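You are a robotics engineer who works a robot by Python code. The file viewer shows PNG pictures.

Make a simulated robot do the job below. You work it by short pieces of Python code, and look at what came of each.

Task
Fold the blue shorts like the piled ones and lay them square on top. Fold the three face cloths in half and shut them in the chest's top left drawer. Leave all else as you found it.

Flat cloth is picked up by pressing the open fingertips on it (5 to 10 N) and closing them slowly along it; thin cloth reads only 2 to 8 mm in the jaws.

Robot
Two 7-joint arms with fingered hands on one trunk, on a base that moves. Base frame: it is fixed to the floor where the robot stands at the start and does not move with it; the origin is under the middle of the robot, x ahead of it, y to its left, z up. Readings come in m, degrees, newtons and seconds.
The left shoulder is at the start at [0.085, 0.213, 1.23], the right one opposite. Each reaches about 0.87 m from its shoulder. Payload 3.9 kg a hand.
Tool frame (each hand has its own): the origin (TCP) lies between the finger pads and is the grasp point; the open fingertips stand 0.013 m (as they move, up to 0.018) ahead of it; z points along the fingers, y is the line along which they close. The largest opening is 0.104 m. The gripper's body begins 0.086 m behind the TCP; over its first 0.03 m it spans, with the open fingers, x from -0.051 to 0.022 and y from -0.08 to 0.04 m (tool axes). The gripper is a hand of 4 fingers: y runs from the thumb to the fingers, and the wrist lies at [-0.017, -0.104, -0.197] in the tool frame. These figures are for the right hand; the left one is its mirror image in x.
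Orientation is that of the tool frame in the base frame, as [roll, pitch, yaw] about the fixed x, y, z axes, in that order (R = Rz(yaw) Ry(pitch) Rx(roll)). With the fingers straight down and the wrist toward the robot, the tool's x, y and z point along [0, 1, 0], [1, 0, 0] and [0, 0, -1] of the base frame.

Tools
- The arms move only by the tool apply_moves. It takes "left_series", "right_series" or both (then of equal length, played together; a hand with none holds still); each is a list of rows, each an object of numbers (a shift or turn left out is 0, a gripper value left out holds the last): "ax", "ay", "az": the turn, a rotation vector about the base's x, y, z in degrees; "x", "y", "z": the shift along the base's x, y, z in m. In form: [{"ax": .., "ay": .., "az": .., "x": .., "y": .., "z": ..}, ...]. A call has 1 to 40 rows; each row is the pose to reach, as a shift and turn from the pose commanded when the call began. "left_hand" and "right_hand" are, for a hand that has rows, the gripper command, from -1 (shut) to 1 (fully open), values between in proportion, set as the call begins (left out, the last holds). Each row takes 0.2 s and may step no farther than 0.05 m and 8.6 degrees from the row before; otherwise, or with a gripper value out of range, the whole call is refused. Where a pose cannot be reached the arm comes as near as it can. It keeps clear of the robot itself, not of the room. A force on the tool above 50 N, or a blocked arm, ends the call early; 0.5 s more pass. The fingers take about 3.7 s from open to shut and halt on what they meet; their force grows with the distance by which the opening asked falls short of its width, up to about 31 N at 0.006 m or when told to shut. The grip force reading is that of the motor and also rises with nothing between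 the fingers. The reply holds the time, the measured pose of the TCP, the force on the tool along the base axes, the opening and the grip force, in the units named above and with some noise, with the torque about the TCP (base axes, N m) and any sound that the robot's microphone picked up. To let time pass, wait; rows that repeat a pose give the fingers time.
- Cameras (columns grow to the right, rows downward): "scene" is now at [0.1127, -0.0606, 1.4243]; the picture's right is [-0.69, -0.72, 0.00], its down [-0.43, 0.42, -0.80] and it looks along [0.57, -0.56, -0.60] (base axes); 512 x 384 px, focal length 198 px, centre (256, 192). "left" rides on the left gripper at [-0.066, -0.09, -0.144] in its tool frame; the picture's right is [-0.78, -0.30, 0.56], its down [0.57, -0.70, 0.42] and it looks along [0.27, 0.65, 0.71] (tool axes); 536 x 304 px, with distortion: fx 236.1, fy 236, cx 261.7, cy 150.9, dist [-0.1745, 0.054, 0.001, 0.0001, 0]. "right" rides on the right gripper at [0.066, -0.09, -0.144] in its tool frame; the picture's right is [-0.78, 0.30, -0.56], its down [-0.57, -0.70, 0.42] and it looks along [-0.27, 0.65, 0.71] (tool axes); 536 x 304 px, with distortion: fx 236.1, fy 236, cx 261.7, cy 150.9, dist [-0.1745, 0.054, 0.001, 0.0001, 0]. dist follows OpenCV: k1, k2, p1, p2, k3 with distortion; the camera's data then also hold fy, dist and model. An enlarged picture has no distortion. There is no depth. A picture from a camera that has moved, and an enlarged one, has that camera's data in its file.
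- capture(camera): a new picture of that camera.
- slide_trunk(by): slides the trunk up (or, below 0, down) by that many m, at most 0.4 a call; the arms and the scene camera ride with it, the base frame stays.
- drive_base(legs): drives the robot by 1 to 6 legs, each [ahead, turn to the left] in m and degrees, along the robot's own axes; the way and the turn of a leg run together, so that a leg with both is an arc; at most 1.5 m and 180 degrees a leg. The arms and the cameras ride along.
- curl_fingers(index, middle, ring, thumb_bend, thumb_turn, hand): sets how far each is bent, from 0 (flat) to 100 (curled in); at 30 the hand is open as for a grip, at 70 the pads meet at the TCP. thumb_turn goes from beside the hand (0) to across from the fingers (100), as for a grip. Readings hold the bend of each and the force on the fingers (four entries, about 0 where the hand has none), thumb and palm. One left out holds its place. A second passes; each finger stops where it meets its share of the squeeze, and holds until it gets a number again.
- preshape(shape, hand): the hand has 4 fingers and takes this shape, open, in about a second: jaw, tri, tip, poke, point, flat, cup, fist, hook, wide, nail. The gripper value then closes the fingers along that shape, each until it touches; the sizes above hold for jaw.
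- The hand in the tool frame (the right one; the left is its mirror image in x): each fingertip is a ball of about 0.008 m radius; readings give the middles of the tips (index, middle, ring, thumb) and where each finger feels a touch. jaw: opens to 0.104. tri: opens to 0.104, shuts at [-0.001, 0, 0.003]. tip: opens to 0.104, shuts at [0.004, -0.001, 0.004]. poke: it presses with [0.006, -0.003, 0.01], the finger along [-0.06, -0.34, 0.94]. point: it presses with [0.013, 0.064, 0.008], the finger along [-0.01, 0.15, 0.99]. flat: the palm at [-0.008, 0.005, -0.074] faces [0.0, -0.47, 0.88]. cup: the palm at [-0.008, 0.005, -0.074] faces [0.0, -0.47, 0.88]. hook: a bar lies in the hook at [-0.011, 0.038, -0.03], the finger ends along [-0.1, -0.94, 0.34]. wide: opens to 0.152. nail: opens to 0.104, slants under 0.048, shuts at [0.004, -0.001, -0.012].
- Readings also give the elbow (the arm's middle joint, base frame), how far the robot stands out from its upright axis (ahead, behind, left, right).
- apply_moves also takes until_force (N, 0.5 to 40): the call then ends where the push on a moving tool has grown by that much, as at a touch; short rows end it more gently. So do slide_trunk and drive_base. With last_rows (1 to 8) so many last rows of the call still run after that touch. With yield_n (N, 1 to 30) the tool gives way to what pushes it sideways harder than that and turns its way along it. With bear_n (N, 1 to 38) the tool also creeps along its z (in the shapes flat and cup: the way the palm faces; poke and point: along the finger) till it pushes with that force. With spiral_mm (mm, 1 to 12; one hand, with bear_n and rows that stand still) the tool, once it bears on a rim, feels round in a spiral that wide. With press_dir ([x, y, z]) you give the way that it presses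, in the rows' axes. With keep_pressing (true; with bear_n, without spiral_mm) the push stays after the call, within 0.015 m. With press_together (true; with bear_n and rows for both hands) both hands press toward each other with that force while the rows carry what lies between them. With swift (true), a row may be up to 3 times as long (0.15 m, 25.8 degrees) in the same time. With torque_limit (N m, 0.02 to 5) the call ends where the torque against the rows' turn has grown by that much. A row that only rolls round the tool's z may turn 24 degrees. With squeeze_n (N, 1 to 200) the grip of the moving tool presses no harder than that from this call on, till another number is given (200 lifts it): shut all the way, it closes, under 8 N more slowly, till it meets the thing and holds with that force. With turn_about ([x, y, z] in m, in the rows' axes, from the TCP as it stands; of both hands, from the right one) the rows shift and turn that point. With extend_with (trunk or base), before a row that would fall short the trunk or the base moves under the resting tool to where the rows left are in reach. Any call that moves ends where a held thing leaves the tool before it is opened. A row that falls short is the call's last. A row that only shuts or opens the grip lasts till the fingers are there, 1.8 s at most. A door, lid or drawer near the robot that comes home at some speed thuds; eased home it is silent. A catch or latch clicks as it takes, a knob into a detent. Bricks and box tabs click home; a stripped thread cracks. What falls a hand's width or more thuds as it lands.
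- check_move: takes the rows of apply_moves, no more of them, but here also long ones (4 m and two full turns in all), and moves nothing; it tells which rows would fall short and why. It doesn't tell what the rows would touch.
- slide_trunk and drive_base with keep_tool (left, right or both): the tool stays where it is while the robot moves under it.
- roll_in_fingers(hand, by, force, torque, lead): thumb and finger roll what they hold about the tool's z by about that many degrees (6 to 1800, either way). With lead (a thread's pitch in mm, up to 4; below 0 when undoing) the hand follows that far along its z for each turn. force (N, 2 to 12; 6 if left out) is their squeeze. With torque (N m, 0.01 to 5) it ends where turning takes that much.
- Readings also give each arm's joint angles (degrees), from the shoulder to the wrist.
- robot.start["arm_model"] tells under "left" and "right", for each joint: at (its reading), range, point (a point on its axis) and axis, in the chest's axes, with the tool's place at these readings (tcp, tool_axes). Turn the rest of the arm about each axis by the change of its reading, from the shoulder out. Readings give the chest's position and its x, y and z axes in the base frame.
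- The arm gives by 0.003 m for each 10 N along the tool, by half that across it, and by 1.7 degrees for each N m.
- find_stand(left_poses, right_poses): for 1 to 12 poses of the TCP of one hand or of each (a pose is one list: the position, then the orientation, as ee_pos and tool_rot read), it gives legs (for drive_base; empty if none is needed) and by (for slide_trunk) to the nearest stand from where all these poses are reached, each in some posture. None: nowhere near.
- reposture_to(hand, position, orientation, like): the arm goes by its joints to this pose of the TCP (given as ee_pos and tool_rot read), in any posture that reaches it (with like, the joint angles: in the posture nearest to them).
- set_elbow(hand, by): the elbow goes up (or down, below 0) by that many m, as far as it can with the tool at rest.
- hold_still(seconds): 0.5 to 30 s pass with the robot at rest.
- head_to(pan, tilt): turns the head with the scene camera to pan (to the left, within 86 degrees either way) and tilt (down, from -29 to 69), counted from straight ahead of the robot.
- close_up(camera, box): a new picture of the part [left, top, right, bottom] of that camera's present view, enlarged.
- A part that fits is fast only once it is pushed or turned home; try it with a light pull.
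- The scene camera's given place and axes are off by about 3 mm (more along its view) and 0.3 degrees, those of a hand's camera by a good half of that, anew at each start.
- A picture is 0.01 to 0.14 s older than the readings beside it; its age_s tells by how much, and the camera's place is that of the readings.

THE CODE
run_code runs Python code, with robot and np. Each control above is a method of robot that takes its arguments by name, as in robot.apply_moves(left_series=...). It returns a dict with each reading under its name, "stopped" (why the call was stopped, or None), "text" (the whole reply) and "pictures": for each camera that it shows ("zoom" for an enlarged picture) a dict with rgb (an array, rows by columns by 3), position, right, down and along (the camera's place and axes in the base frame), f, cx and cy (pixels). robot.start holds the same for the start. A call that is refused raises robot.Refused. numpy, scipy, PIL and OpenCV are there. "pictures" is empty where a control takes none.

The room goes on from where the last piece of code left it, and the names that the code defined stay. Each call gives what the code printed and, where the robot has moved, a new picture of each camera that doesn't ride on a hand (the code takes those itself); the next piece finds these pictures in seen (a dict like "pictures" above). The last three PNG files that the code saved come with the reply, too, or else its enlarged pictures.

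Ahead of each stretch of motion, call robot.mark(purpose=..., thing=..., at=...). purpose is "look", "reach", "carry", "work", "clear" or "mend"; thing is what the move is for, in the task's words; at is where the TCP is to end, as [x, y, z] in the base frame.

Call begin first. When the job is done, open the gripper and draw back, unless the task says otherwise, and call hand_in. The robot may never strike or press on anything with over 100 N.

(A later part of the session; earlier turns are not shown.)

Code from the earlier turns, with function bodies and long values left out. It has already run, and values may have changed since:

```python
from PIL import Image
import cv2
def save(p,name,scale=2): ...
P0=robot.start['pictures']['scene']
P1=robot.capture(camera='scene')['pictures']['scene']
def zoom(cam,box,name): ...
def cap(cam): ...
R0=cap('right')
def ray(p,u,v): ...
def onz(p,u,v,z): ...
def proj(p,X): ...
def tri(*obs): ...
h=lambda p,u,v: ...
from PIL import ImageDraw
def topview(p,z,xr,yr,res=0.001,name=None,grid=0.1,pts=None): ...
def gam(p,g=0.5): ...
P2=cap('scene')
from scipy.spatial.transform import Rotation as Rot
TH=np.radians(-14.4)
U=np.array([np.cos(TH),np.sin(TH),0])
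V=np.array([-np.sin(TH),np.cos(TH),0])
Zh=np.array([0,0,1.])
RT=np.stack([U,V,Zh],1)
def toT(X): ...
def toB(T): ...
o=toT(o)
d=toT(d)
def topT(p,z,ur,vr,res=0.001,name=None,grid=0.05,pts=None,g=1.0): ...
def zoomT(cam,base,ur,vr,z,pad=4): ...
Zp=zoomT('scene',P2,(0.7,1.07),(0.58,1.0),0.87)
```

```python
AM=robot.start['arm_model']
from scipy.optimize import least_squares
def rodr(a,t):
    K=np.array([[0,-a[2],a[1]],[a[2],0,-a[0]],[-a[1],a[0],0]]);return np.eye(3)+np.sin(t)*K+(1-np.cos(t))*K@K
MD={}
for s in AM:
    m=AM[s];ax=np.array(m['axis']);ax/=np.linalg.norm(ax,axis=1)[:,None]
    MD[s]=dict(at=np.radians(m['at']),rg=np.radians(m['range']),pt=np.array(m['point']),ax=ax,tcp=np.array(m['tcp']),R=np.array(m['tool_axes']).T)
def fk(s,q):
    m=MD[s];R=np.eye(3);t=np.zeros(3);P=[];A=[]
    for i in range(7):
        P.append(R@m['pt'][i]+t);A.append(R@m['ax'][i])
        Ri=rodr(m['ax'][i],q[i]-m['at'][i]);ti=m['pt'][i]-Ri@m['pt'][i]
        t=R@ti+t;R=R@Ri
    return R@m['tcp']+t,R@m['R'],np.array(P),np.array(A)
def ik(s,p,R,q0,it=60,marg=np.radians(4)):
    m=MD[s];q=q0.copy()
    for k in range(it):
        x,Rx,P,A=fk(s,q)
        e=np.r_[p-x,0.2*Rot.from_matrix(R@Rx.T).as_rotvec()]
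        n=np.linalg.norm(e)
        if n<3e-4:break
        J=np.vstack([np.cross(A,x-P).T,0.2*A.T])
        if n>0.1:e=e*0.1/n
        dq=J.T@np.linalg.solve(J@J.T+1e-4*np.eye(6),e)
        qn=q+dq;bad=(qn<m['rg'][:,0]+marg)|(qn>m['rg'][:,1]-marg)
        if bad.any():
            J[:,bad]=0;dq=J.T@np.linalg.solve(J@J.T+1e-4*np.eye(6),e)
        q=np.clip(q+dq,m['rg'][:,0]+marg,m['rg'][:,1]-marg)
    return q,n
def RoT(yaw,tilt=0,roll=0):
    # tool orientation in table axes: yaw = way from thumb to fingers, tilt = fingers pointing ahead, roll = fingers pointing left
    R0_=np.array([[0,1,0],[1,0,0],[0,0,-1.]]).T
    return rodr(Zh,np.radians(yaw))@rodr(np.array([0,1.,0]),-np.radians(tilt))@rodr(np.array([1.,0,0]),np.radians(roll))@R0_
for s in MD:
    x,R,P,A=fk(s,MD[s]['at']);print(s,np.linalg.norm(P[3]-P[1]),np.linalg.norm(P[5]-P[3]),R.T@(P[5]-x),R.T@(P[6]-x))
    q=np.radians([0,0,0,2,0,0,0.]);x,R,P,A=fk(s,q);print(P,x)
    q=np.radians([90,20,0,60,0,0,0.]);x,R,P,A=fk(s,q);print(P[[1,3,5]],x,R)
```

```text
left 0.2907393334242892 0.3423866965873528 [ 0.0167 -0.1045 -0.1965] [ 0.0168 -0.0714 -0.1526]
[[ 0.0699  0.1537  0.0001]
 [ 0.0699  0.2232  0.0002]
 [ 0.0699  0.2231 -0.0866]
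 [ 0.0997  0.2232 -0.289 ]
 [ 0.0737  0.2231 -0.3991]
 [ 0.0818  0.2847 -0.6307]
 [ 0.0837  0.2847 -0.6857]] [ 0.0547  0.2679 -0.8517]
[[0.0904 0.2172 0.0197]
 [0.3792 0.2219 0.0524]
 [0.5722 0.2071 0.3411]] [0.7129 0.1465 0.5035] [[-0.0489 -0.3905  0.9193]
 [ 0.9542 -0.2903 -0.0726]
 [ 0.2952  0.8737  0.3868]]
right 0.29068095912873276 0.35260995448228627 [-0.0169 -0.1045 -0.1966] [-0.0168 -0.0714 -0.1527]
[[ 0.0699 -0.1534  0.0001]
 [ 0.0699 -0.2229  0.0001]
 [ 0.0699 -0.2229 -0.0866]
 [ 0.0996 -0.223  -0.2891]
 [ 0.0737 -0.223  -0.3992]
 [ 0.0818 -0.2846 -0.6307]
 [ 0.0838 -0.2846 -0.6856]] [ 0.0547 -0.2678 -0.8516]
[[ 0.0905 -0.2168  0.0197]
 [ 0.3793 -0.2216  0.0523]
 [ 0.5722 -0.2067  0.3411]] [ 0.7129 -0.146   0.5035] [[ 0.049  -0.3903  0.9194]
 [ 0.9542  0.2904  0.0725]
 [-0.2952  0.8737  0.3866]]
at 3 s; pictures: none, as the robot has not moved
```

```python
rng=np.random.default_rng(0)
def chestF(st):
    u,v,ph,dz=st;return np.array([u,v,1.1973+dz]),rodr(Zh,np.radians(ph))
def spheres(s,q,st):
    o,Rc=chestF(st);x,R,P,A=fk(s,q);sg=1 if s=='right' else -1
    pts=[];rad=[]
    for t in np.linspace(0,1,5):pts.append(P[1]+(P[3]-P[1])*t);rad.append(0.06)
    for t in np.linspace(0.2,1,5):pts.append(P[3]+(P[5]-P[3])*t);rad.append(0.048)
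    for c,r in (([-0.017*sg,-0.06,-0.14],0.045),([-0.014*sg,-0.02,-0.09],0.045),([-0.012*sg,0.015,-0.045],0.04),([0.066*sg,-0.09,-0.144],0.025)):
        pts.append(x+R@np.array(c));rad.append(r)
    pc=np.array(pts);return pc@Rc.T+o,np.array(rad),pc
def boxd(p,lo,hi):
    d=np.maximum(np.array(lo)-p,p-np.array(hi));return np.linalg.norm(np.maximum(d,0),axis=1)+np.minimum(d.max(1),0)
ENV={'chest':([0.49,-0.95,0],[1.05,-0.06,1.235]),'back':([1.04,-2,0],[2,2,3]),'left':([-2,0.99,0],[2,2,3]),'table':([0.347,-0.05,0.8],[1.04,0.98,0.85])}
def clear(s,q,st):
    p,r,pc=spheres(s,q,st);c={}
    for k,(lo,hi) in ENV.items():
        d=boxd(p,lo,hi)-r
        c[k]=d[:11].min() if k=='table' else d.min()
    c['body']=min((boxd(pc[4:],[-0.12,-0.16,-0.3],[0.135,0.16,0.09])-r[4:]).min(),(np.linalg.norm(pc[3:]-[0.04,0,0.22],axis=1)-0.11-r[3:]).min())
    return c,p,r
SEED={'left':[np.radians(a) for a in ([40,30,-20,70,0,-40,0],[90,50,-80,70,-80,70,-110],[60,60,-60,60,60,-60,30],[20,10,0,90,90,60,-90],[100,70,-90,50,90,-70,60],[40,30,-20,70,-90,70,-60],[0,60,-60,100,-100,80,-30])]}
SEED['right']=[q*np.array([1,1,-1,1,-1,-1,-1]) for q in SEED['left']]
def sols(s,p,R,st,n=8):
    o,Rc=chestF(st);pc=Rc.T@(np.array(p)-o);Rr=Rc.T@R;out=[]
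    w=pc+Rr@np.array([0,-0.1045,-0.1965])
    if np.linalg.norm(w-[0.07,0.22 if s=='left' else -0.22,0])>0.67:return out
    for i in range(n):
        q0=SEED[s][i] if i<len(SEED[s]) else rng.uniform(MD[s]['rg'][:,0],MD[s]['rg'][:,1])*0.7
        q,e=ik(s,pc,Rr,q0,40)
        if e<1.5e-3:
            c,pp,r=clear(s,q,st);out.append((min(c.values()),q,pp,r,c))
    return out
def pair(st,L,Rr,n=7):
    a=sols('left',L[0],L[1],st,n)
    if not a:return -1,'L'
    b=sols('right',Rr[0],Rr[1],st,n)
    if not b:return -1,'R'
    best=(-1,None)
    for x in a:
        for y in b:
            d=(np.linalg.norm(x[2][:,None]-y[2][None],axis=2)-x[3][:,None]-y[3][None]).min()
            m=min(d,x[0],y[0])
            if m>best[0]:best=(m,(x[1],y[1],d,x[4],y[4]))
    return best
import time,itertools
t0=time.time()
zt=0.865
path=[(([0.825,0.48,zt],RoT(-90)),([0.41,0.595,zt],RoT(90))),
      (([0.825,0.29,zt+0.13],RoT(-80)),([0.41,0.29,zt+0.16],RoT(80))),
      (([0.825,0.11,zt+0.01],RoT(-70,10)),([0.41,0.0,zt+0.01],RoT(70)))]
res=[]
for st in itertools.product((0.08,0.12,0.16),(0.2,0.27,0.34,0.41),(-30,-20,-10,0),(-0.08,0,0.06)):
    sc=[]
    for L,Rr in (path[2],path[0],path[1]):
        m,_=pair(st,L,Rr,5);sc.append(round(m,3))
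        if m<-0.03:break
    if len(sc)==3:res.append((min(sc),st,sc))
res.sort(reverse=True)
print(time.time()-t0)
for r_ in res[:20]:print(r_)
```

```text
11.977934837341309
(np.float64(0.037), (0.12, 0.34, -10, 0), [np.float64(0.037), np.float64(0.045), np.float64(0.068)])
(np.float64(0.037), (0.12, 0.34, -20, 0), [np.float64(0.037), np.float64(0.049), np.float64(0.08)])
(np.float64(0.037), (0.12, 0.34, -30, 0), [np.float64(0.037), np.float64(0.048), np.float64(0.085)])
(np.float64(0.037), (0.08, 0.41, -30, 0), [np.float64(0.037), np.float64(0.046), np.float64(0.155)])
(np.float64(0.037), (0.08, 0.41, -30, -0.08), [np.float64(0.037), np.float64(0.046), np.float64(0.131)])
(np.float64(0.037), (0.08, 0.34, -20, 0), [np.float64(0.037), np.float64(0.048), np.float64(0.118)])
(np.float64(0.033), (0.12, 0.34, -20, 0.06), [np.float64(0.037), np.float64(0.033), np.float64(0.08)])
(np.float64(0.029), (0.12, 0.27, -10, 0), [np.float64(0.037), np.float64(0.029), np.float64(0.056)])
(np.float64(0.02), (0.12, 0.34, -10, -0.08), [np.float64(0.037), np.float64(0.02), np.float64(0.068)])
(np.float64(0.018), (0.12, 0.41, -20, 0), [np.float64(0.037), np.float64(0.018), np.float64(0.104)])
(np.float64(0.018), (0.12, 0.41, -20, -0.08), [np.float64(0.037), np.float64(0.018), np.float64(0.104)])
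(np.float64(0.017), (0.16, 0.27, -10, 0), [np.float64(0.037), np.float64(0.046), np.float64(0.017)])
(np.float64(0.017), (0.08, 0.34, -20, -0.08), [np.float64(0.037), np.float64(0.017), np.float64(0.103)])
(np.float64(0.014), (0.16, 0.34, -10, 0), [np.float64(0.037), np.float64(0.014), np.float64(0.029)])
(np.float64(0.012), (0.16, 0.34, -30, 0), [np.float64(0.037), np.float64(0.012), np.float64(0.05)])
(np.float64(0.011), (0.12, 0.41, -30, -0.08), [np.float64(0.037), np.float64(0.011), np.float64(0.12)])
(np.float64(0.01), (0.12, 0.41, -30, 0), [np.float64(0.037), np.float64(0.01), np.float64(0.12)])
(np.float64(0.009), (0.08, 0.34, -30, -0.08), [np.float64(0.037), np.float64(0.009), np.float64(0.12)])
(np.float64(0.005), (0.16, 0.41, -10, -0.08), [np.float64(0.037), np.float64(0.005), np.float64(0.041)])
(np.float64(0.005), (0.12, 0.34, -30, -0.08), [np.float64(0.037), np.float64(0.005), np.float64(0.085)])
at 3 s; pictures: none, as the robot has not moved
```

```python
def track(s,q,poses,st):
    o,Rc=chestF(st);out=[]
    for p,R in poses:
        q,e=ik(s,Rc.T@(np.array(p)-o),Rc.T@R,q,80)
        c,pp,r=clear(s,q,st);out.append((q.copy(),e,c,pp,r))
    return out
def interp(a,b,n):
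    rv=Rot.from_matrix(b[1]@a[1].T).as_rotvec()
    return [(np.array(a[0])+(np.array(b[0])-np.array(a[0]))*t,Rot.from_rotvec(rv*t).as_matrix()@a[1]) for t in np.linspace(0,1,n+1)[1:]]
st=(0.09,0.40,-27,0)
for s,k in (('left',0),('right',1)):
    print(s)
    for x in sorted(sols(s,path[0][k][0],path[0][k][1],st,25),key=lambda x:-x[0])[:12]:
        ps=interp(path[0][k],path[1][k],5)+interp(path[1][k],path[2][k],5)
        tr=track(s,x[1],ps,st)
        print(round(x[0],3),np.degrees(x[1]).round(),'elb',x[2][4].round(2),'->',np.degrees(tr[-1][0]).round(),'err',round(max(t[1] for t in tr),4),'clr',round(min(min(t[2].values()) for t in tr),3))
```

```text
left
0.11 [ 36.  56. -22.  66.  94. -76. -64.] elb [0.5  0.68 1.09] -> [ 62.  20. -40.  43.  71. -45. -26.] err 0.0001 clr 0.107
0.11 [ 63.  71. -77.  63. 135. -58. -75.] elb [0.53 0.68 1.19] -> [ 77.  28. -84.  43. 115. -30. -28.] err 0.0001 clr 0.107
0.11 [ 38.  52. -18.  41. -87.  79.  93.] elb [0.51 0.66 1.08] -> [ 67.  15. -24.  11. -98.  45. 117.] err 0.0003 clr 0.107
0.11 [ 48.  64. -60.  44. -50.  67.  89.] elb [0.52 0.68 1.13] -> [ 69.  19. -65.  13. -58.  41. 117.] err 0.0002 clr 0.107
0.11 [  78.   14.  107.   45.  -47.  -94. -111.] elb [0.54 0.46 1.15] -> [ 83.  -1. 103.  15. -45. -49. -62.] err 0.0002 clr 0.107
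0.11 [  36.   44.    3.   41. -108.   86.   92.] elb [0.5  0.64 1.06] -> [  65.   13.   -2.   13. -120.   47.  117.] err 0.0002 clr 0.107
0.11 [  40.   24.   26.   62.   42. -101.  -76.] elb [0.49 0.56 1.02] -> [ 62.   1.  11.  34.  29. -56. -43.] err 0.0001 clr 0.107
0.11 [ 33.  45.  -4.  65.  77. -86. -65.] elb [0.5  0.65 1.05] -> [ 60.  13. -23.  41.  56. -50. -31.] err 0.0003 clr 0.107
0.11 [ 37.  48.  -8.  41. -97.  83.  93.] elb [0.51 0.65 1.07] -> [  66.   14.  -14.   12. -109.   46.  117.] err 0.0003 clr 0.107
0.11 [ 45.  62. -51.  43. -57.  69.  91.] elb [0.52 0.68 1.12] -> [ 68.  18. -57.  12. -66.  42. 117.] err 0.0002 clr 0.107
0.11 [  88.   24.  140.   41.  -81.  -83. -115.] elb [0.55 0.48 1.2 ] -> [ 86.   2. 138.  12. -78. -45. -62.] err 0.0003 clr 0.107
0.11 [ 60.  71. -71.  64. 131. -59. -73.] elb [0.53 0.68 1.18] -> [ 75.  28. -80.  43. 110. -31. -27.] err 0.0001 clr 0.107
right
0.041 [ 75.  -5. -88.  97.  68. -47.   1.] elb [0.34 0.15 1.11] -> [ 49.  80. -62. 114. 117. -57. -67.] err 0.0002 clr 0.037
0.041 [  96.   -7. -100.   76.  -62.   28.  147.] elb [0.36 0.18 1.2 ] -> [ 66.  81. -94.  97. -42.  52.  84.] err 0.0002 clr 0.037
0.041 [  41.  -15.  -63.   76. -127.   72.  142.] elb [0.26 0.2  0.99] -> [ 16.  44. -11.  91. -96.  93. 100.] err 0.0001 clr 0.037
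0.041 [ 127.  -12. -113.   96.   67.    5.   47.] elb [0.34 0.26 1.31] -> [ 100.   75. -139.  101.  -13.   41.   64.] err 0.0002 clr 0.037
0.04 [ 122.  -11. -116.   91.   29.    7.   80.] elb [0.35 0.24 1.29] -> [  99.   75. -138.  101.  -14.   42.   65.] err 0.0003 clr 0.037
0.04 [ 110.   -9. -111.   81.  -27.   16.  126.] elb [0.36 0.21 1.25] -> [  85.   79. -119.   99.  -29.   46.   75.] err 0.0002 clr 0.037
0.04 [  38.  -16.  -62.   77. -130.   74.  141.] elb [0.25 0.2  0.99] -> [ 16.  42.  -8.  91. -99.  96. 100.] err 0.0001 clr 0.037
0.03 [ 36. -15. -74.  94.  45. -76. -19.] elb [0.24 0.2  0.98] -> [  13.   33.   -5.  113.   75. -103.  -62.] err 0.0001 clr 0.037
0.019 [ 141.  -19. -107.   80. -153.  -16.  -79.] elb [0.3  0.32 1.33] -> [ 106.   60. -142.   93. -160.  -45. -130.] err 0.0571 clr 0.028
0.014 [ 32. -16. -73.  93.  42. -78. -22.] elb [0.23 0.21 0.97] -> [  13.   36.   -6.  113.   77. -101.  -61.] err 0.0002 clr 0.023
0.013 [  31.  -18.  -58.   77. -137.   78.  137.] elb [0.23 0.22 0.97] -> [  15.   33.   -1.   91. -108.  102.   98.] err 0.0001 clr 0.027
0.002 [ 29. -18. -73.  93.  40. -80. -24.] elb [0.22 0.22 0.96] -> [  13.   32.   -5.  113.   75. -104.  -62.] err 0.0003 clr 0.01
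at 3 s; pictures: none, as the robot has not moved
```

```python
def rpy(Rb):return Rot.from_matrix(Rb).as_euler('xyz',degrees=True)
st0=(0,0,14.4,0)
def jpath(s,q0,q1,st,n=21):
    o,Rc=chestF(st);rows=[]
    x0=fk(s,q0)[0];x1=fk(s,q1)[0]
    for t in np.linspace(0,1,n):
        q=q0+(q1-q0)*t;c,p,r=clear(s,q,st);x,R,P,A=fk(s,q)
        tips=np.array([x+R@np.array(a) for a in ([0.03,0.06,0.005],[-0.03,0.06,0.005],[0,-0.06,0.005])])@Rc.T+o
        ct=boxd(tips,*ENV['chest']).min()-0.01
        rows.append([t,*(x+[0,0,1.1973+st[3]]),min(c['chest'],ct),c['body'],c['table'],np.linalg.norm(x-(x0+(x1-x0)*t))])
    return np.array(rows)
for s,p,yaw,like in (('right',[0.38,-0.14,1.12],70,[20,30,-10,110,80,-90,-60]),('left',[0.48,0.25,1.18],-50,[40,55,-30,100,100,-70,-30])):
    q,e=ik(s,np.array(p)-[0,0,1.1973],RoT(yaw),np.radians(like),100)
    print(s,np.degrees(q).round(),e,fk(s,q)[2][3]+[0,0,1.1973])
    print(jpath(s,MD[s]['at'],q,st0,11).round(3))
```

```text
right [-62. 113.  86. 138. 129. -53. -16.] 6.894044356690558e-05 [ 0.1034 -0.4844  1.3162]
[[ 0.     0.341 -0.408  1.277  0.027  0.229  0.391  0.   ]
 [ 0.1    0.356 -0.381  1.268  0.017  0.215  0.391  0.013]
 [ 0.2    0.369 -0.355  1.257  0.005  0.201  0.392  0.023]
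 [ 0.3    0.38  -0.327  1.244 -0.007  0.188  0.393  0.03 ]
 [ 0.4    0.388 -0.3    1.228 -0.022  0.176  0.393  0.034]
 [ 0.5    0.393 -0.272  1.212 -0.029  0.165  0.394  0.035]
 [ 0.6    0.396 -0.245  1.194 -0.021  0.156  0.395  0.033]
 [ 0.7    0.396 -0.218  1.176 -0.009  0.148  0.395  0.029]
 [ 0.8    0.393 -0.191  1.157  0.007  0.142  0.396  0.022]
 [ 0.9    0.388 -0.165  1.138  0.02   0.137  0.391  0.012]
 [ 1.     0.38  -0.14   1.12   0.03   0.133  0.368  0.   ]]
left [ 32.  91.   1. 123. 113. -77.  -3.] 9.352963285909016e-06 [0.1476 0.5033 1.2334]
[[ 0.     0.49  -0.094  1.29   0.082  0.141  0.435  0.   ]
 [ 0.1    0.43  -0.164  1.318  0.047  0.175  0.432  0.127]
 [ 0.2    0.399 -0.185  1.414  0.113  0.196  0.428  0.234]
 [ 0.3    0.422 -0.143  1.527  0.226  0.212  0.419  0.317]
 [ 0.4    0.492 -0.052  1.602  0.311  0.228  0.406  0.369]
 [ 0.5    0.577  0.057  1.612  0.379  0.243  0.39   0.388]
 [ 0.6    0.645  0.153  1.556  0.422  0.254  0.382  0.372]
 [ 0.7    0.673  0.219  1.459  0.424  0.264  0.384  0.319]
 [ 0.8    0.651  0.25   1.349  0.407  0.267  0.398  0.234]
 [ 0.9    0.583  0.255  1.25   0.382  0.264  0.417  0.124]
 [ 1.     0.48   0.25   1.18   0.356  0.241  0.417  0.   ]]
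at 3 s; pictures: none, as the robot has not moved
```

```python
stI=(0,0,0,0)
def solsR(s,p,R,n=40):
    out=[]
    for i in range(n):
        q0=rng.uniform(MD[s]['rg'][:,0],MD[s]['rg'][:,1])*0.6
        q,e=ik(s,np.array(p)-[0,0,1.1973],R,q0,60)
        if e<1e-3:out.append(q)
    return out
for p,yaw in (([0.30,-0.02,1.0],80),([0.32,0.0,1.02],100),([0.30,-0.12,1.0],60)):
    print(p,yaw)
    L_=[]
    for q in solsR('right',p,RoT(yaw),60):
        if q[5]>0:continue
        J=jpath('right',MD['right']['at'],q,st0,15);el=fk('right',q)[2][3]+[0,0,1.1973]
        L_.append((round(np.degrees(q[2])),np.degrees(q).round(),el.round(2),J[:,4:7].min(0).round(3),J[:,7].max().round(2)))
    for x in sorted(L_,key=lambda x:x[0])[::3]:print(x[1:])
```

```text
[0.3, -0.02, 1.0] 80
[0.32, 0.0, 1.02] 100
[0.3, -0.12, 1.0] 60
at 3 s; pictures: none, as the robot has not moved
```

```python
for p,yaw in (([0.32,0.10,1.0],95),([0.36,0.02,1.0],70),([0.32,0.15,1.02],100)):
    print(p,yaw)
    L_=[]
    for q in solsR('right',p,RoT(yaw),80):
        J=jpath('right',MD['right']['at'],q,st0,15);el=fk('right',q)[2][3]+[0,0,1.1973]
        if q[5]<0:L_.append((round(np.degrees(q[2])),np.degrees(q).round(),el.round(2),J[:,4:7].min(0).round(3),J[:,7].max().round(2)))
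    for x in sorted(L_,key=lambda x:x[0])[::2]:print(x[1:])
```

```text
[0.32, 0.1, 1.0] 95
(array([ 157.,   22., -131.,  118., -123.,  -25., -104.]), array([ 0.21, -0.14,  1.48]), array([0.003, 0.018, 0.246]), np.float64(0.5))
(array([ 88.,  51., -82., 139.,  81., -43.,  15.]), array([ 0.35, -0.35,  1.25]), array([-0.072,  0.102,  0.246]), np.float64(0.15))
(array([ 59.,  40., -59., 138.,  72., -69.,   8.]), array([ 0.33, -0.34,  1.11]), array([-0.097,  0.102,  0.246]), np.float64(0.17))
(array([ 40.,  23., -48., 136.,  61., -90.,   0.]), array([ 0.28, -0.29,  1.  ]), array([-0.077,  0.102,  0.164]), np.float64(0.21))
(array([  26.,    5.,  -43.,  134.,   48., -107.,  -11.]), array([ 0.22, -0.21,  0.95]), array([-0.05 ,  0.041,  0.102]), np.float64(0.26))
(array([  25.,    2.,  -43.,  134.,   46., -109.,  -12.]), array([ 0.21, -0.2 ,  0.94]), array([-0.046,  0.03 ,  0.1  ]), np.float64(0.26))
(array([  27.,    7.,  -43.,  134.,   49., -105.,   -9.]), array([ 0.23, -0.22,  0.95]), array([-0.053,  0.052,  0.104]), np.float64(0.25))
[0.36, 0.02, 1.0] 70
[0.32, 0.15, 1.02] 100
(array([ 136.,   35., -107.,  126.,  145.,  -13.,  -23.]), array([ 0.29, -0.21,  1.44]), array([-0.003,  0.087,  0.267]), np.float64(0.23))
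(array([ 55.,  22., -53., 128.,  69., -82.,   2.]), array([ 0.33, -0.26,  1.06]), array([-0.1  ,  0.111,  0.183]), np.float64(0.21))
(array([ 52.,  19., -52., 128.,  67., -85.,   1.]), array([ 0.33, -0.26,  1.05]), array([-0.097,  0.111,  0.168]), np.float64(0.22))
(array([ 43.,  10., -47., 127.,  60., -96.,  -4.]), array([ 0.29, -0.22,  1.  ]), array([-0.086,  0.109,  0.116]), np.float64(0.25))
(array([  37.,    2.,  -45.,  126.,   53., -103.,   -8.]), array([ 0.26, -0.19,  0.98]), array([-0.075,  0.073,  0.091]), np.float64(0.27))
(array([  32.,   -5.,  -44.,  125.,   47., -109.,  -13.]), array([ 0.23, -0.16,  0.96]), array([-0.065,  0.036,  0.085]), np.float64(0.29))
(array([  30.,   -7.,  -43.,  125.,   45., -110.,  -14.]), array([ 0.23, -0.15,  0.96]), array([-0.063,  0.027,  0.087]), np.float64(0.3))
(array([  30.,   -7.,  -43.,  125.,   45., -111.,  -14.]), array([ 0.23, -0.15,  0.96]), array([-0.063,  0.026,  0.087]), np.float64(0.3))
at 3 s; pictures: none, as the robot has not moved
```

```python
def simdrive(st,legs,n=12):
    u,v,ph,dz=st;out=[]
    for a,t in legs:
        for i in range(n):
            m=np.radians(ph+t/n/2);u+=a/n*np.cos(m);v+=a/n*np.sin(m);ph+=t/n;out.append((u,v,ph,dz))
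    return out
def drivecheck(st,legs,qs):
    tr=simdrive(st,legs);best={}
    for s_ in tr:
        o,Rc=chestF(s_)
        for s in qs:
            c,p,r=clear(s,qs[s],s_);x,R,P,A=fk(s,qs[s])
            tips=np.array([x+R@np.array(a) for a in ([0.03,0.06,0.005],[-0.03,0.06,0.005],[0,-0.06,0.005])])@Rc.T+o
            for k in ('chest','left','back','table'):
                best[k]=round(float(min(best.get(k,9),c[k],boxd(tips,*ENV[k]).min()-0.01)),3)
    return np.round(tr[-1],3),best
legs=[[0,76],[0.29,0],[0.18,-113.4]]
print(drivecheck((0,0,14.7,0.11),legs,{s:MD[s]['at'] for s in MD}))
for stx in ((0.09,0.38,-23,0),(0.1,0.38,-23,0.03),(0.11,0.37,-20,0.03)):
    print(stx,[np.round(pair(stx,L,Rr,7)[0],3) for L,Rr in path])
```

```text
(array([  0.123,   0.375, -22.7  ,   0.11 ]), {'chest': 0.041, 'left': 0.138, 'back': 0.392, 'table': 0.411})
(0.09, 0.38, -23, 0) [np.float64(0.036), np.float64(0.12), np.float64(0.037)]
(0.1, 0.38, -23, 0.03) [np.float64(0.02), np.float64(0.116), np.float64(0.037)]
(0.11, 0.37, -20, 0.03) [np.float64(-0.003), np.float64(0.1), np.float64(0.037)]
at 3 s; pictures: none, as the robot has not moved
```

```python
legs=[[0,80],[0.30,0],[0.165,-118]]
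print(drivecheck((0,0,14.7,0.11),legs,{s:MD[s]['at'] for s in MD}))
S={}
def upd(r):
    global S
    S=r;return r
def stand(r=None):
    r=r or S
    x,y,hd=r['robot x, y, heading'];c=toT(r['chest position'])
    ax=np.array(r['chest axes'][0])
    return (c[0],c[1],np.degrees(np.arctan2(ax[1],ax[0])-TH),c[2]-1.1973)
def brief(r,sides=('left','right')):
    print('t',r['t'],'stopped',r['stopped'],'stand',np.round(stand(r),3))
    for s in sides:
        print(s,'T',toT(r[s+'_ee_pos']),'rot',r[s+'_tool_rot'],'F',r[s+'_contact_force'],'open',r[s+'_opening'],'grip',r[s+'_gripper_force'],'q',r[s+'_joint angles'],'elb',toT(r[s+'_elbow']).round(2))
    extra=[l for l in r['text'].split('\n') if not (l.startswith(('left_','right_','t:','trunk travel','robot x','stands out','chest ','head pan')))]
    if extra:print(extra)
robot.mark(purpose="reach",thing="the blue shorts",at=toB([0.5,0.1,1.4]).tolist())
upd(robot.slide_trunk(by=0.11))
upd(robot.drive_base(legs=legs));brief(S)
upd(robot.head_to(pan=33,tilt=52))
P3=cap('scene');save(P3,'a.png')
```

```text
(array([  0.087,   0.379, -23.3  ,   0.11 ]), {'chest': 0.041, 'left': 0.123, 'back': 0.423, 'table': 0.411})
t 15.6 stopped None stand [  0.078   0.385 -21.461   0.109]
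left T [0.4999 0.1185 1.3996] rot [-179.7, 0.0, 54.3] F [0.0, -0.2, 0.0] open 0.1037 grip 0.0 q [132.1, 41.7, -84.9, 79.3, -79.7, 86.2, -114.1] elb [0.44 0.51 1.54]
right T [ 0.2467 -0.1192  1.3871] rot [-179.7, -0.2, 53.7] F [-0.2, -0.1, 0.1] open 0.1037 grip 0.0 q [-41.2, 84.8, 92.4, 127.7, 107.6, -98.3, 29.0] elb [-0.11 -0.09  1.34]
['cut short: leg 3']
at 17 s; pictures: scene, a.png
```

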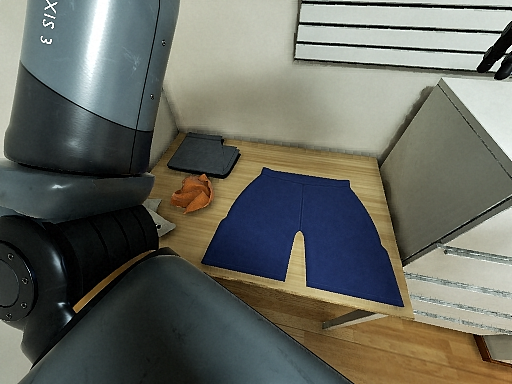

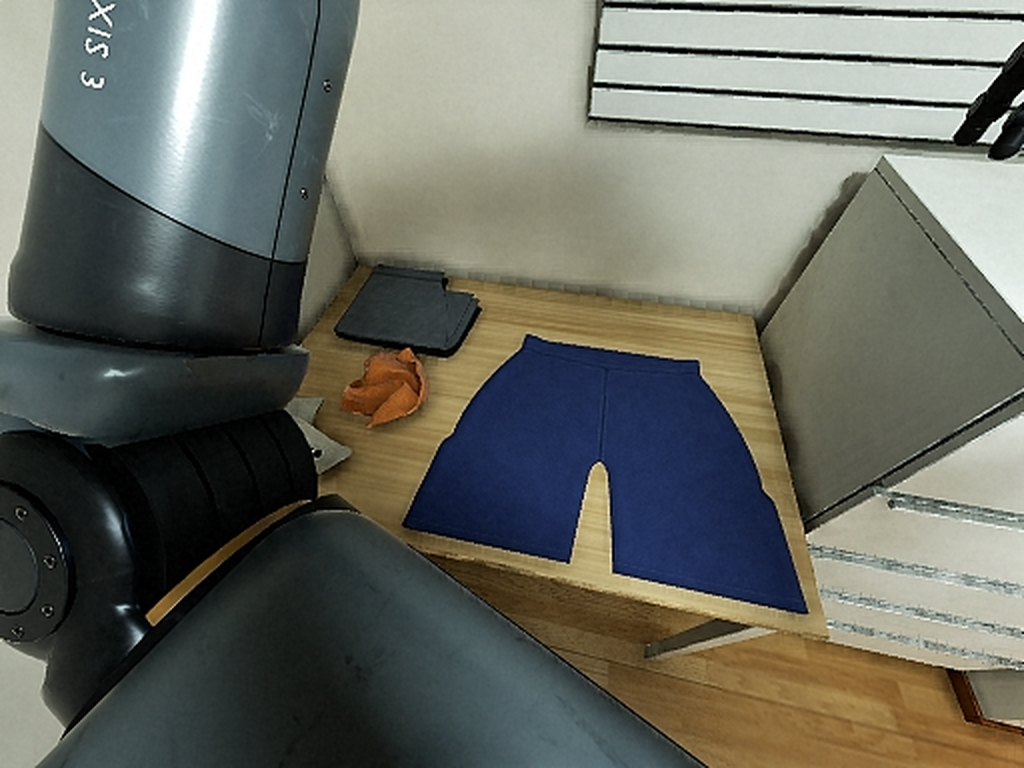

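```python
pp=dict(hl=((292,425),(562,297),(402,525)),hli=((420,480),(633,408),(569,562)),hri=((457,497),(655,444),(612,573)),hr=((635,572),(787,650),(808,613)),cr=((489,409),(741,395),(600,461)),wl=((473,303),(801,275),(527,335)),wr=((628,345),(979,434),(699,361)))
for n,(a,b,c) in pp.items():
    X,e=tri(h(P1,*a),h(P2,*b),h(P3,*c));print(n,toT(X),e,toT(onz(*h(P3,*c),0.85)))
X,e=tri(h(P1,703,317),h(P3,754,316));print('fr',toT(X),e)
X,e=tri(h(P1,811,277),h(P0,355,326),h(R0,260,20));print('chestFL',toT(X),e)
X,e=tri(h(P1,793,140),h(P3,883,155));print('chestBL',toT(X),e)
X,e=tri(h(P1,533,112),h(P3,587,122));print('blind',toT(X),e)
Zq=zoomT('scene',P3,(0.7,1.07),(0.58,1.0),0.87)
save(Zq,'z1.png')
topT(P3,0.85,(0.3,1.08),(-0.1,1.02),0.001,'t2.png')
Zw=zoomT('scene',P3,(0.76,0.9),(0.38,0.56),0.85);save(Zw,'z2.png')
```

```text
hl [0.3801 0.6088 0.8433] [0.0014, 0.0015, 0.0016] [0.3798 0.606  0.85  ]
hli [0.3783 0.3279 0.845 ] [0.0013, 0.0015, 0.0009] [0.3778 0.3278 0.85  ]
hri [0.3776 0.2595 0.8419] [0.002, 0.0021, 0.0002] [0.3752 0.2609 0.85  ]
hr [ 0.3772 -0.0229  0.8464] [0.0007, 0.0023, 0.002] [ 0.378  -0.0223  0.85  ]
cr [0.5653 0.2919 0.842 ] [0.003, 0.0026, 0.0027] [0.5638 0.2919 0.85  ]
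wl [0.8472 0.4791 0.8631] [0.0023, 0.0038, 0.0016] [0.8586 0.482  0.85  ]
wr [0.8505 0.0952 0.8536] [0.0012, 0.002, 0.001] [0.8551 0.0928 0.85  ]
fr [ 1.0241 -0.046   0.8579] [0.0005, 0.0005]
chestFL [ 0.5167 -0.0668  1.2299] [0.0033, 0.0023, 0.0012]
chestBL [ 0.9934 -0.0678  1.2357] [0.0001, 0.0001]
blind [1.0474 0.415  1.2307] [0.0024, 0.0024]
at 17 s; pictures: z1.png, t2.png, z2.png
```

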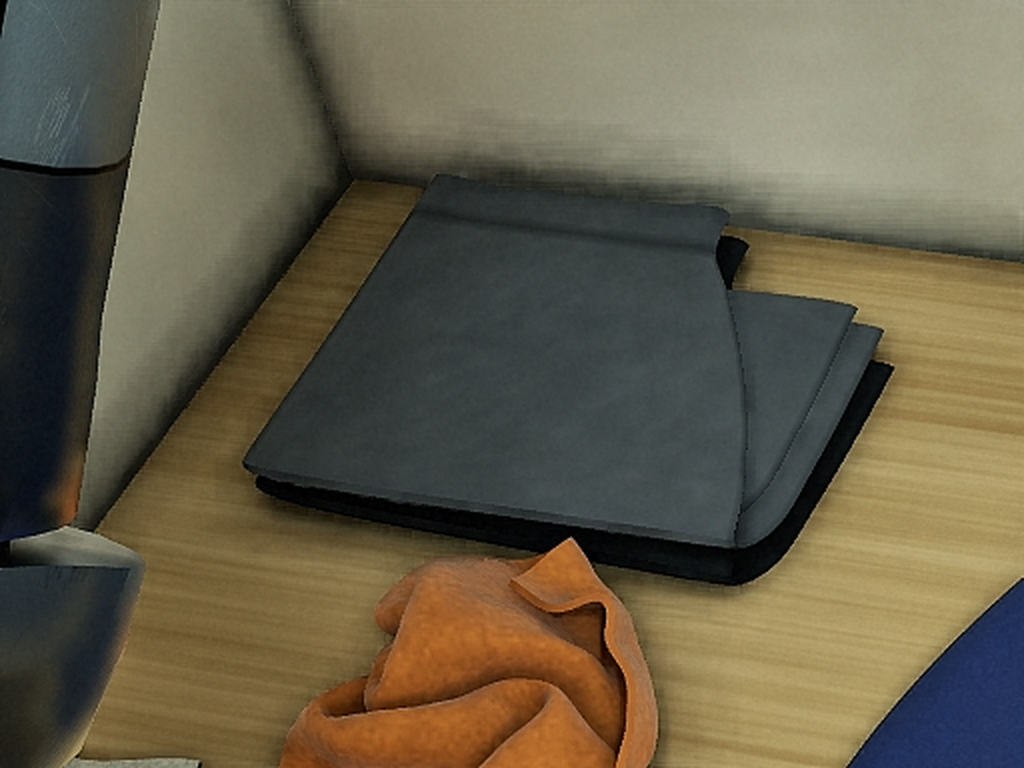

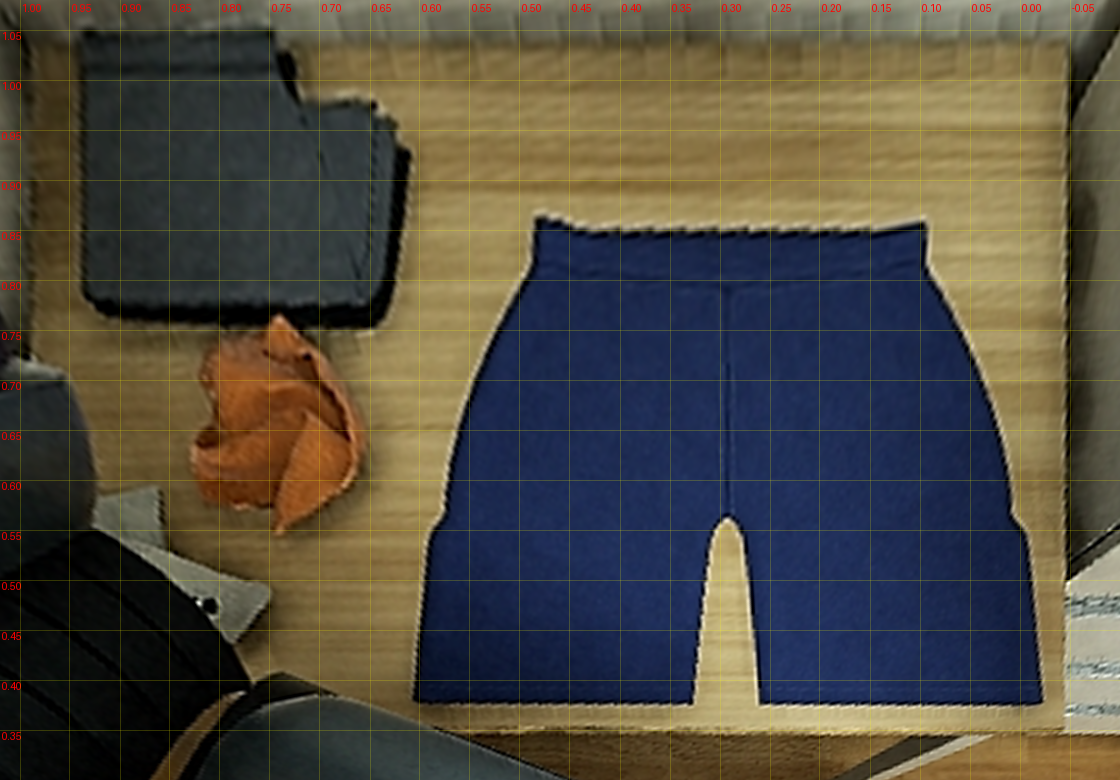

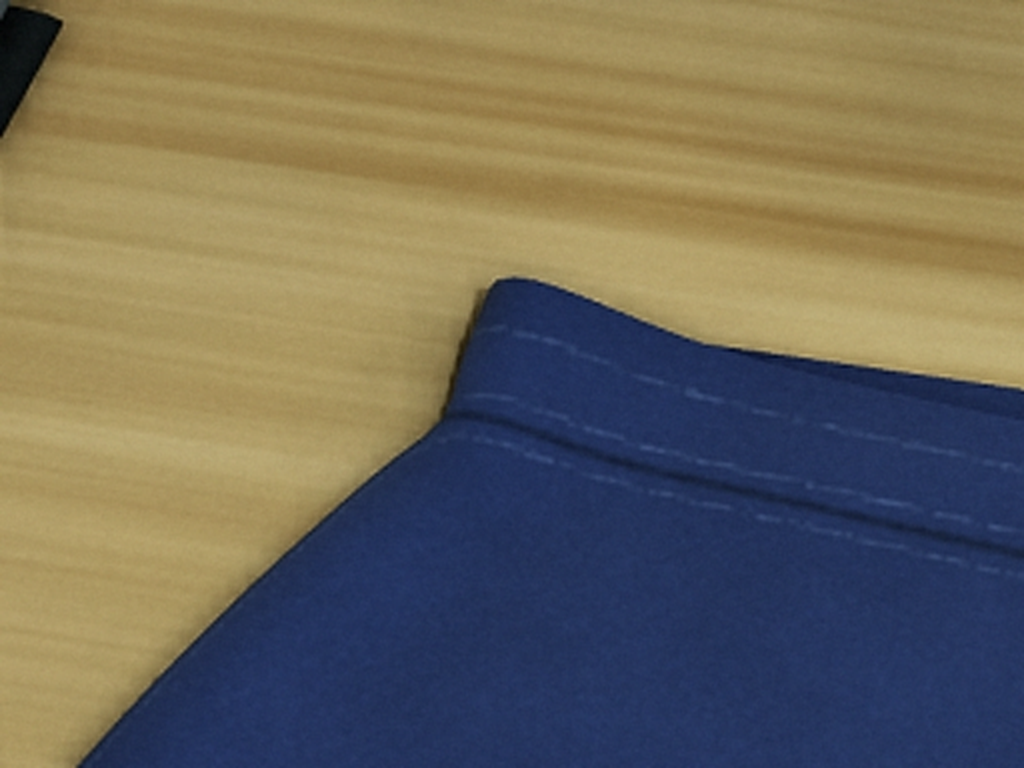

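```python
st=stand()
def Q(s,r=None):return np.radians((r or S)[s+'_joint angles'])
def jpathT(s,q0,q1,st,n=11,other=None):
    o,Rc=chestF(st);rows=[]
    x0=fk(s,q0)[0];x1=fk(s,q1)[0]
    for t in np.linspace(0,1,n):
        q=q0+(q1-q0)*t;c,p,r=clear(s,q,st);x,R,P,A=fk(s,q)
        tips=np.array([x+R@np.array(a) for a in ([0.03,0.06,0.005],[-0.03,0.06,0.005],[0,-0.06,0.005])])@Rc.T+o
        ce=min(min(c[k],boxd(tips,*ENV[k]).min()-0.01) for k in ENV)
        d=9
        if other is not None:
            p2,r2,_=spheres('left' if s=='right' else 'right',other,st);d=(np.linalg.norm(p[:,None]-p2[None],axis=2)-r[:,None]-r2[None]).min()
        sg=np.clip((x-x0)@(x1-x0)/((x1-x0)@(x1-x0)),0,1)
        rows.append([t,*(Rc@x+o),ce,c['body'],d,np.linalg.norm(x-(x0+(x1-x0)*sg))])
    return np.array(rows).round(3)
def ikT(s,p,R,st,like):
    o,Rc=chestF(st);m=MD[s];pc=Rc.T@(np.array(p)-o);Rr=Rc.T@R;ql=np.radians(like)
    def f(q):
        x,Rx,_,_=fk(s,q);return np.r_[pc-x,0.2*Rot.from_matrix(Rr@Rx.T).as_rotvec(),0.003*(q-ql)]
    lo=m['rg'][:,0]+0.05;hi=m['rg'][:,1]-0.05
    r=least_squares(f,np.clip(ql,lo+1e-3,hi-1e-3),bounds=(lo,hi));return r.x,np.linalg.norm(r.fun[:6])
for p,yaw in (([0.70,0.50,1.15],-60),([0.78,0.48,1.10],-90)):
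    qL,e=ikT('left',p,RoT(yaw),st,[65,70,-70,75,125,-60,-65]);print(np.degrees(qL).round(),e)
    print(jpathT('left',Q('left'),qL,st,other=Q('right')))
for p,yaw in (([0.45,0.50,1.07],90),([0.43,0.58,1.05],90)):
    qR,e=ikT('right',p,RoT(yaw),st,[65,0,-75,100,65,-60,0]);print(np.degrees(qR).round(),e)
    print(jpathT('right',Q('right'),qR,st,other=qL))
```

```text
[ 67. 105. -68. 118. 112. -45. -14.] 0.00015422339878265066
[[0.    0.5   0.118 1.399 0.195 0.141 0.185 0.   ]
 [0.1   0.451 0.095 1.406 0.182 0.171 0.225 0.055]
 [0.2   0.43  0.081 1.459 0.207 0.195 0.247 0.099]
 [0.3   0.459 0.086 1.532 0.257 0.209 0.268 0.142]
 [0.4   0.539 0.112 1.588 0.287 0.222 0.319 0.193]
 [0.5   0.649 0.163 1.6   0.254 0.235 0.319 0.254]
 [0.6   0.756 0.232 1.555 0.222 0.247 0.32  0.3  ]
 [0.7   0.827 0.311 1.461 0.178 0.257 0.32  0.294]
 [0.8   0.84  0.389 1.342 0.167 0.266 0.321 0.231]
 [0.9   0.793 0.454 1.229 0.146 0.272 0.322 0.125]
 [1.    0.7   0.5   1.15  0.13  0.276 0.322 0.   ]]
[ 69.  78. -68.  79. 128. -66. -60.] 9.597338457402444e-06
[[0.    0.5   0.118 1.399 0.195 0.141 0.185 0.   ]
 [0.1   0.45  0.075 1.417 0.182 0.165 0.22  0.069]
 [0.2   0.439 0.045 1.489 0.21  0.187 0.231 0.131]
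 [0.3   0.495 0.043 1.58  0.284 0.197 0.282 0.196]
 [0.4   0.613 0.077 1.642 0.327 0.208 0.319 0.271]
 [0.5   0.761 0.145 1.638 0.231 0.219 0.319 0.354]
 [0.6   0.891 0.235 1.558 0.116 0.229 0.32  0.394]
 [0.7   0.961 0.329 1.425 0.06  0.239 0.32  0.356]
 [0.8   0.955 0.406 1.278 0.062 0.248 0.321 0.254]
 [0.9   0.884 0.456 1.16  0.12  0.256 0.321 0.123]
 [1.    0.78  0.48  1.1   0.195 0.262 0.322 0.   ]]
[ 66.  11. -67. 109.  73. -67.  -8.] 1.9122866905780682e-05
[[ 0.     0.247 -0.119  1.387  0.22   0.229  0.322  0.   ]
 [ 0.1    0.257 -0.151  1.343  0.188  0.259  0.322  0.056]
 [ 0.2    0.286 -0.164  1.291  0.14   0.282  0.323  0.113]
 [ 0.3    0.336 -0.15   1.238  0.08   0.27   0.323  0.165]
 [ 0.4    0.401 -0.105  1.195  0.018  0.249  0.323  0.204]
 [ 0.5    0.469 -0.027  1.168 -0.033  0.219  0.322  0.223]
 [ 0.6    0.523  0.078  1.155 -0.011  0.191  0.322  0.22 ]
 [ 0.7    0.55   0.201  1.151  0.048  0.171  0.283  0.192]
 [ 0.8    0.542  0.324  1.142  0.122  0.162  0.195  0.143]
 [ 0.9    0.504  0.429  1.118  0.15   0.16   0.183  0.077]
 [ 1.     0.45   0.5    1.07   0.144  0.115  0.145  0.   ]]
[ 69.  -2. -73. 100.  67. -63.  -2.] 9.631352398255455e-06
[[ 0.     0.247 -0.119  1.387  0.22   0.229  0.322  0.   ]
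 [ 0.1    0.254 -0.16   1.341  0.19   0.268  0.322  0.063]
 [ 0.2    0.284 -0.179  1.281  0.139  0.278  0.323  0.128]
 [ 0.3    0.341 -0.165  1.22   0.074  0.261  0.323  0.191]
 [ 0.4    0.417 -0.112  1.171  0.001  0.233  0.323  0.239]
 [ 0.5    0.495 -0.019  1.143 -0.037  0.196  0.322  0.265]
 [ 0.6    0.555  0.107  1.135 -0.023  0.163  0.322  0.262]
 [ 0.7    0.578  0.252  1.137  0.07   0.143  0.225  0.229]
 [ 0.8    0.556  0.394  1.132  0.154  0.137  0.146  0.17 ]
 [ 0.9    0.5    0.51   1.106  0.166  0.14   0.157  0.09 ]
 [ 1.     0.43   0.58   1.05   0.185  0.077  0.097  0.   ]]
at 17 s; pictures: none, as the robot has not moved
```

```python
def Rb(Rt):return RT@Rt
pL=[0.70,0.50,1.17];RL=RoT(-60)
qL,e=ikT('left',pL,RL,st,[65,80,-65,105,115,-50,-30]);print(np.degrees(qL).round(),e)
robot.mark(purpose="reach",thing="the blue shorts' left waist corner",at=toB([0.825,0.48,0.86]).tolist())
try:
    upd(robot.reposture_to(hand='left',position=toB(pL).tolist(),orientation=rpy(Rb(RL)).tolist(),like=np.degrees(qL).tolist()));brief(S)
except robot.Refused as ex:print('refused',ex)
```

```text
[ 66. 106. -63. 118. 114. -48. -14.] 4.8027427789473075e-05
t 21.7 stopped None stand [  0.078   0.385 -21.458   0.109]
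left T [0.7003 0.5    1.1698] rot [179.7, 0.0, 15.7] F [0.1, -0.3, -0.2] open 0.1037 grip 0.0 q [66.7, 106.1, -64.4, 117.8, 114.0, -47.3, -13.7] elb [0.37 0.8  1.4 ]
right T [ 0.2467 -0.1193  1.3871] rot [-179.7, -0.2, 53.7] F [-0.1, 0.0, 0.0] open 0.1037 grip 0.0 q [-41.2, 84.9, 92.4, 127.6, 107.6, -98.4, 29.0] elb [-0.11 -0.09  1.34]
at 22 s; pictures: scene
```

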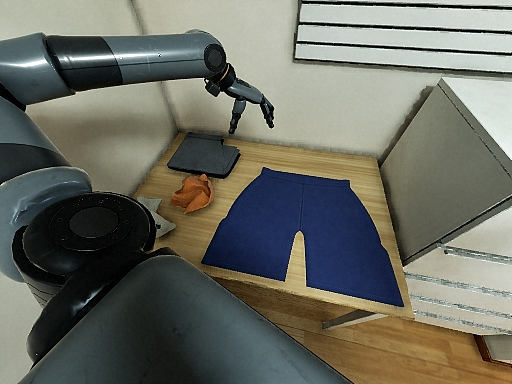

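```python
from scipy.interpolate import PchipInterpolator
from scipy.spatial.transform import Slerp
def poseT(s,r=None):
    r=r or S
    return toT(r[s+'_ee_pos']),RT.T@Rot.from_euler('xyz',r[s+'_tool_rot'],degrees=True).as_matrix()
def dense(p0,wps,smooth=True,m=400):
    W=[p0]+[(np.array(w[0],float),w[1]) for w in wps]
    d=[0]
    for a,b in zip(W[:-1],W[1:]):
        d.append(d[-1]+max(np.linalg.norm(b[0]-a[0])/0.045,np.degrees(Rot.from_matrix(b[1]@a[1].T).magnitude())/7.8,1e-3))
    d=np.array(d);P=np.array([w[0] for w in W])
    sl=Slerp(d,Rot.from_matrix([w[1] for w in W]))
    f=PchipInterpolator(d,P) if (smooth and len(W)>2) else (lambda t:np.stack([np.interp(t,d,P[:,k]) for k in range(3)],-1))
    return d,f,sl
def mkrows(s,wps,n=None,speed=1.0,ease=True,smooth=True,p0=None,knots=None):
    p0=p0 or poseT(s)
    d,f,sl=dense(p0,wps,smooth)
    def at(n):
        x=np.linspace(0,1,n+1)[1:]
        if ease and n>3:x=0.55*x+0.45*(3*x**2-2*x**3)
        t=np.clip(x*d[-1] if knots is None else np.interp(x,[0]+list(knots),d),0,d[-1]);return f(t),sl(t).as_matrix()
    def ok(P,R):
        Pp=np.vstack([p0[0],P]);Rr=Rot.from_matrix(np.concatenate([p0[1][None],R]))
        return np.linalg.norm(np.diff(Pp,axis=0),axis=1).max()<=0.0495*speed and np.degrees((Rr[1:]*Rr[:-1].inv()).magnitude()).max()<=8.5*max(speed,0.6)
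    if n is None:
        n=1
        while not ok(*at(n)):n+=1
    P,R=at(n);rows=[]
    for p,r in zip(P,R):
        dp=RT@(p-p0[0]);rv=RT@Rot.from_matrix(r@p0[1].T).as_rotvec(degrees=True)
        rows.append(dict(x=float(dp[0]),y=float(dp[1]),z=float(dp[2]),ax=float(rv[0]),ay=float(rv[1]),az=float(rv[2])))
    return rows
def plan(L=None,R=None,speed=1.0,n=None,hold=0,**k):
    W={s:w for s,w in (('left',L),('right',R)) if w is not None}
    if n is None:n=max(len(mkrows(s,w,speed=speed,**k)) for s,w in W.items())
    out={}
    for s,w in W.items():
        rr=mkrows(s,w,n=n,**k);out[s+'_series']=rr+[rr[-1]]*hold
    return out
def chk(pl):
    t=robot.check_move(**pl)['text'];print(len(list(pl.values())[0]),'rows:','\n'.join(l for l in t.split('\n') if 'fingertips at' not in l));return t.startswith('every row is in reach')
def gv(w):return float(np.clip(2*w/0.104-1,-1,1))
pl=plan(L=[([0.82,0.475,1.05],RoT(-90))],R=[([0.40,0.10,1.17],RoT(25)),([0.46,0.35,1.07],RoT(65)),([0.41,0.59,1.05],RoT(90))])
chk(pl)
```

```text
23 rows: right hand would fall short: row 6, 7, 8, 9, 10, 11, 12, 13, 14, 15, 16, 17, 18, 19, 20, 21, 22, 23 (row 6: joint 1, 4 at its end (1 is at the shoulder); short by 0.011 m and 1.0 degrees; another posture of the arm reaches the last pose; with extend_with the robot looks for a place from which the rows are in reach)
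at 22 s; pictures: scene
```

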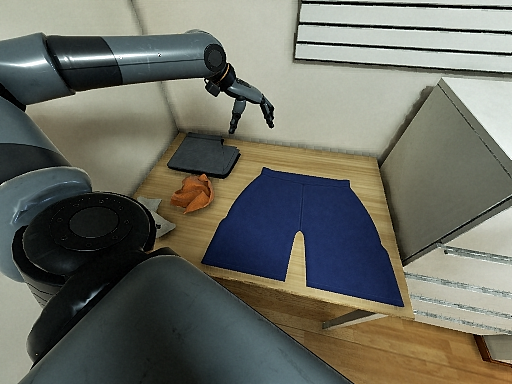

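```python
st=stand();out=[]
for p,yaw in (([0.45,0.50,1.07],90),([0.45,0.45,1.1],75),([0.42,0.5,1.05],100),([0.45,0.35,1.05],70),([0.42,0.58,1.05],90),([0.40,0.45,1.15],90),([0.35,0.45,1.05],100)):
    for like in ([65,0,-75,100,65,-60,0],[35,0,-45,120,50,-100,-10],[25,-10,-45,120,40,-110,-15],[100,30,-100,120,90,-35,10]):
        q,e=ikT('right',p,RoT(yaw),st,like)
        if e>1e-3:continue
        J=jpathT('right',Q('right'),q,st,21,other=Q('left'))
        out.append((J[:,4].min(),J[:,5].min(),J[:,6].min(),J[:,7].max(),p,yaw,np.degrees(q).round()))
for o in sorted(out,key=lambda x:-x[0])[:14]:print(o)
for wp in ([([0.27,-0.05,1.05],RoT(10)),([0.42,0.25,1.02],RoT(55)),([0.41,0.59,1.05],RoT(90))],
           [([0.42,0.05,1.33],RoT(0)),([0.58,0.3,1.2],RoT(45)),([0.41,0.59,1.05],RoT(90))],
           [([0.33,-0.05,1.1],RoT(30)),([0.5,0.25,1.02],RoT(70)),([0.41,0.59,1.05],RoT(90))]):
    chk(plan(R=wp))
```

```text
(np.float64(0.08), np.float64(0.087), np.float64(0.121), np.float64(0.181), [0.4, 0.45, 1.15], 90, array([104.,  36., -80., 128., 103., -40.,  -1.]))
(np.float64(0.079), np.float64(-0.016), np.float64(0.143), np.float64(0.286), [0.35, 0.45, 1.05], 100, array([  19.,   -3.,  -58.,  127.,   46., -106.,  -30.]))
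(np.float64(0.064), np.float64(-0.004), np.float64(0.23), np.float64(0.279), [0.45, 0.35, 1.05], 70, array([  17.,   -0.,  -42.,  125.,   36., -103.,  -23.]))
(np.float64(0.064), np.float64(0.043), np.float64(0.143), np.float64(0.256), [0.35, 0.45, 1.05], 100, array([ 29.,   5., -60., 128.,  54., -97., -23.]))
(np.float64(0.059), np.float64(0.107), np.float64(0.092), np.float64(0.198), [0.45, 0.45, 1.1], 75, array([104.,  32., -92., 123.,  83., -32.,  21.]))
(np.float64(0.047), np.float64(0.058), np.float64(0.122), np.float64(0.224), [0.35, 0.45, 1.05], 100, array([100.,  30., -95., 131.,  89., -30.,  -3.]))
(np.float64(0.043), np.float64(0.115), np.float64(0.068), np.float64(0.212), [0.45, 0.5, 1.07], 90, array([ 99.,  20., -88., 110.,  97., -36.,  -4.]))
(np.float64(0.042), np.float64(0.056), np.float64(0.23), np.float64(0.245), [0.45, 0.35, 1.05], 70, array([ 24.,  10., -45., 127.,  45., -95., -15.]))
(np.float64(0.038), np.float64(0.032), np.float64(0.123), np.float64(0.277), [0.4, 0.45, 1.15], 90, array([  35.,  -12.,  -46.,  123.,   51., -112.,  -15.]))
(np.float64(0.037), np.float64(0.067), np.float64(0.017), np.float64(0.265), [0.42, 0.58, 1.05], 90, array([103.,   5., -90., 103.,  89., -32.,   8.]))
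(np.float64(0.036), np.float64(0.008), np.float64(0.142), np.float64(0.31), [0.45, 0.45, 1.1], 75, array([  28.,  -12.,  -49.,  116.,   36., -104.,  -15.]))
(np.float64(0.035), np.float64(0.063), np.float64(0.123), np.float64(0.255), [0.4, 0.45, 1.15], 90, array([  40.,   -5.,  -47.,  124.,   57., -107.,  -11.]))
(np.float64(0.031), np.float64(0.106), np.float64(0.087), np.float64(0.215), [0.42, 0.5, 1.05], 100, array([ 95.,  18., -87., 111., 100., -38., -16.]))
(np.float64(0.027), np.float64(0.004), np.float64(0.142), np.float64(0.319), [0.42, 0.5, 1.05], 100, array([  29.,  -14.,  -54.,  107.,   46., -101.,  -34.]))
31 rows: right hand would fall short: row 5, 6, 7, 8, 9, 10, 11, 12, 13, 14, 15, 16, 17, 18, 19, 20, 21, 22, 23, 24, 25, 26, 27, 28, 29, 30, 31 (row 5: joint 1, 4 at its end (1 is at the shoulder); short by 0.019 m and 1.0 degrees; another posture of the arm reaches the last pose; with extend_with the robot looks for a place from which the rows are in reach)
25 rows: right hand would fall short: row 12, 13, 14, 15, 16, 17, 18, 19, 20, 21, 22, 23, 24, 25 (row 12: joint 1, 2 at its end (1 is at the shoulder); short by 0.01 m and 1.0 degrees; another posture of the arm reaches the last pose; with extend_with the robot looks for a place from which the rows are in reach)
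30 rows: every row is in reach
at 22 s; pictures: scene
```

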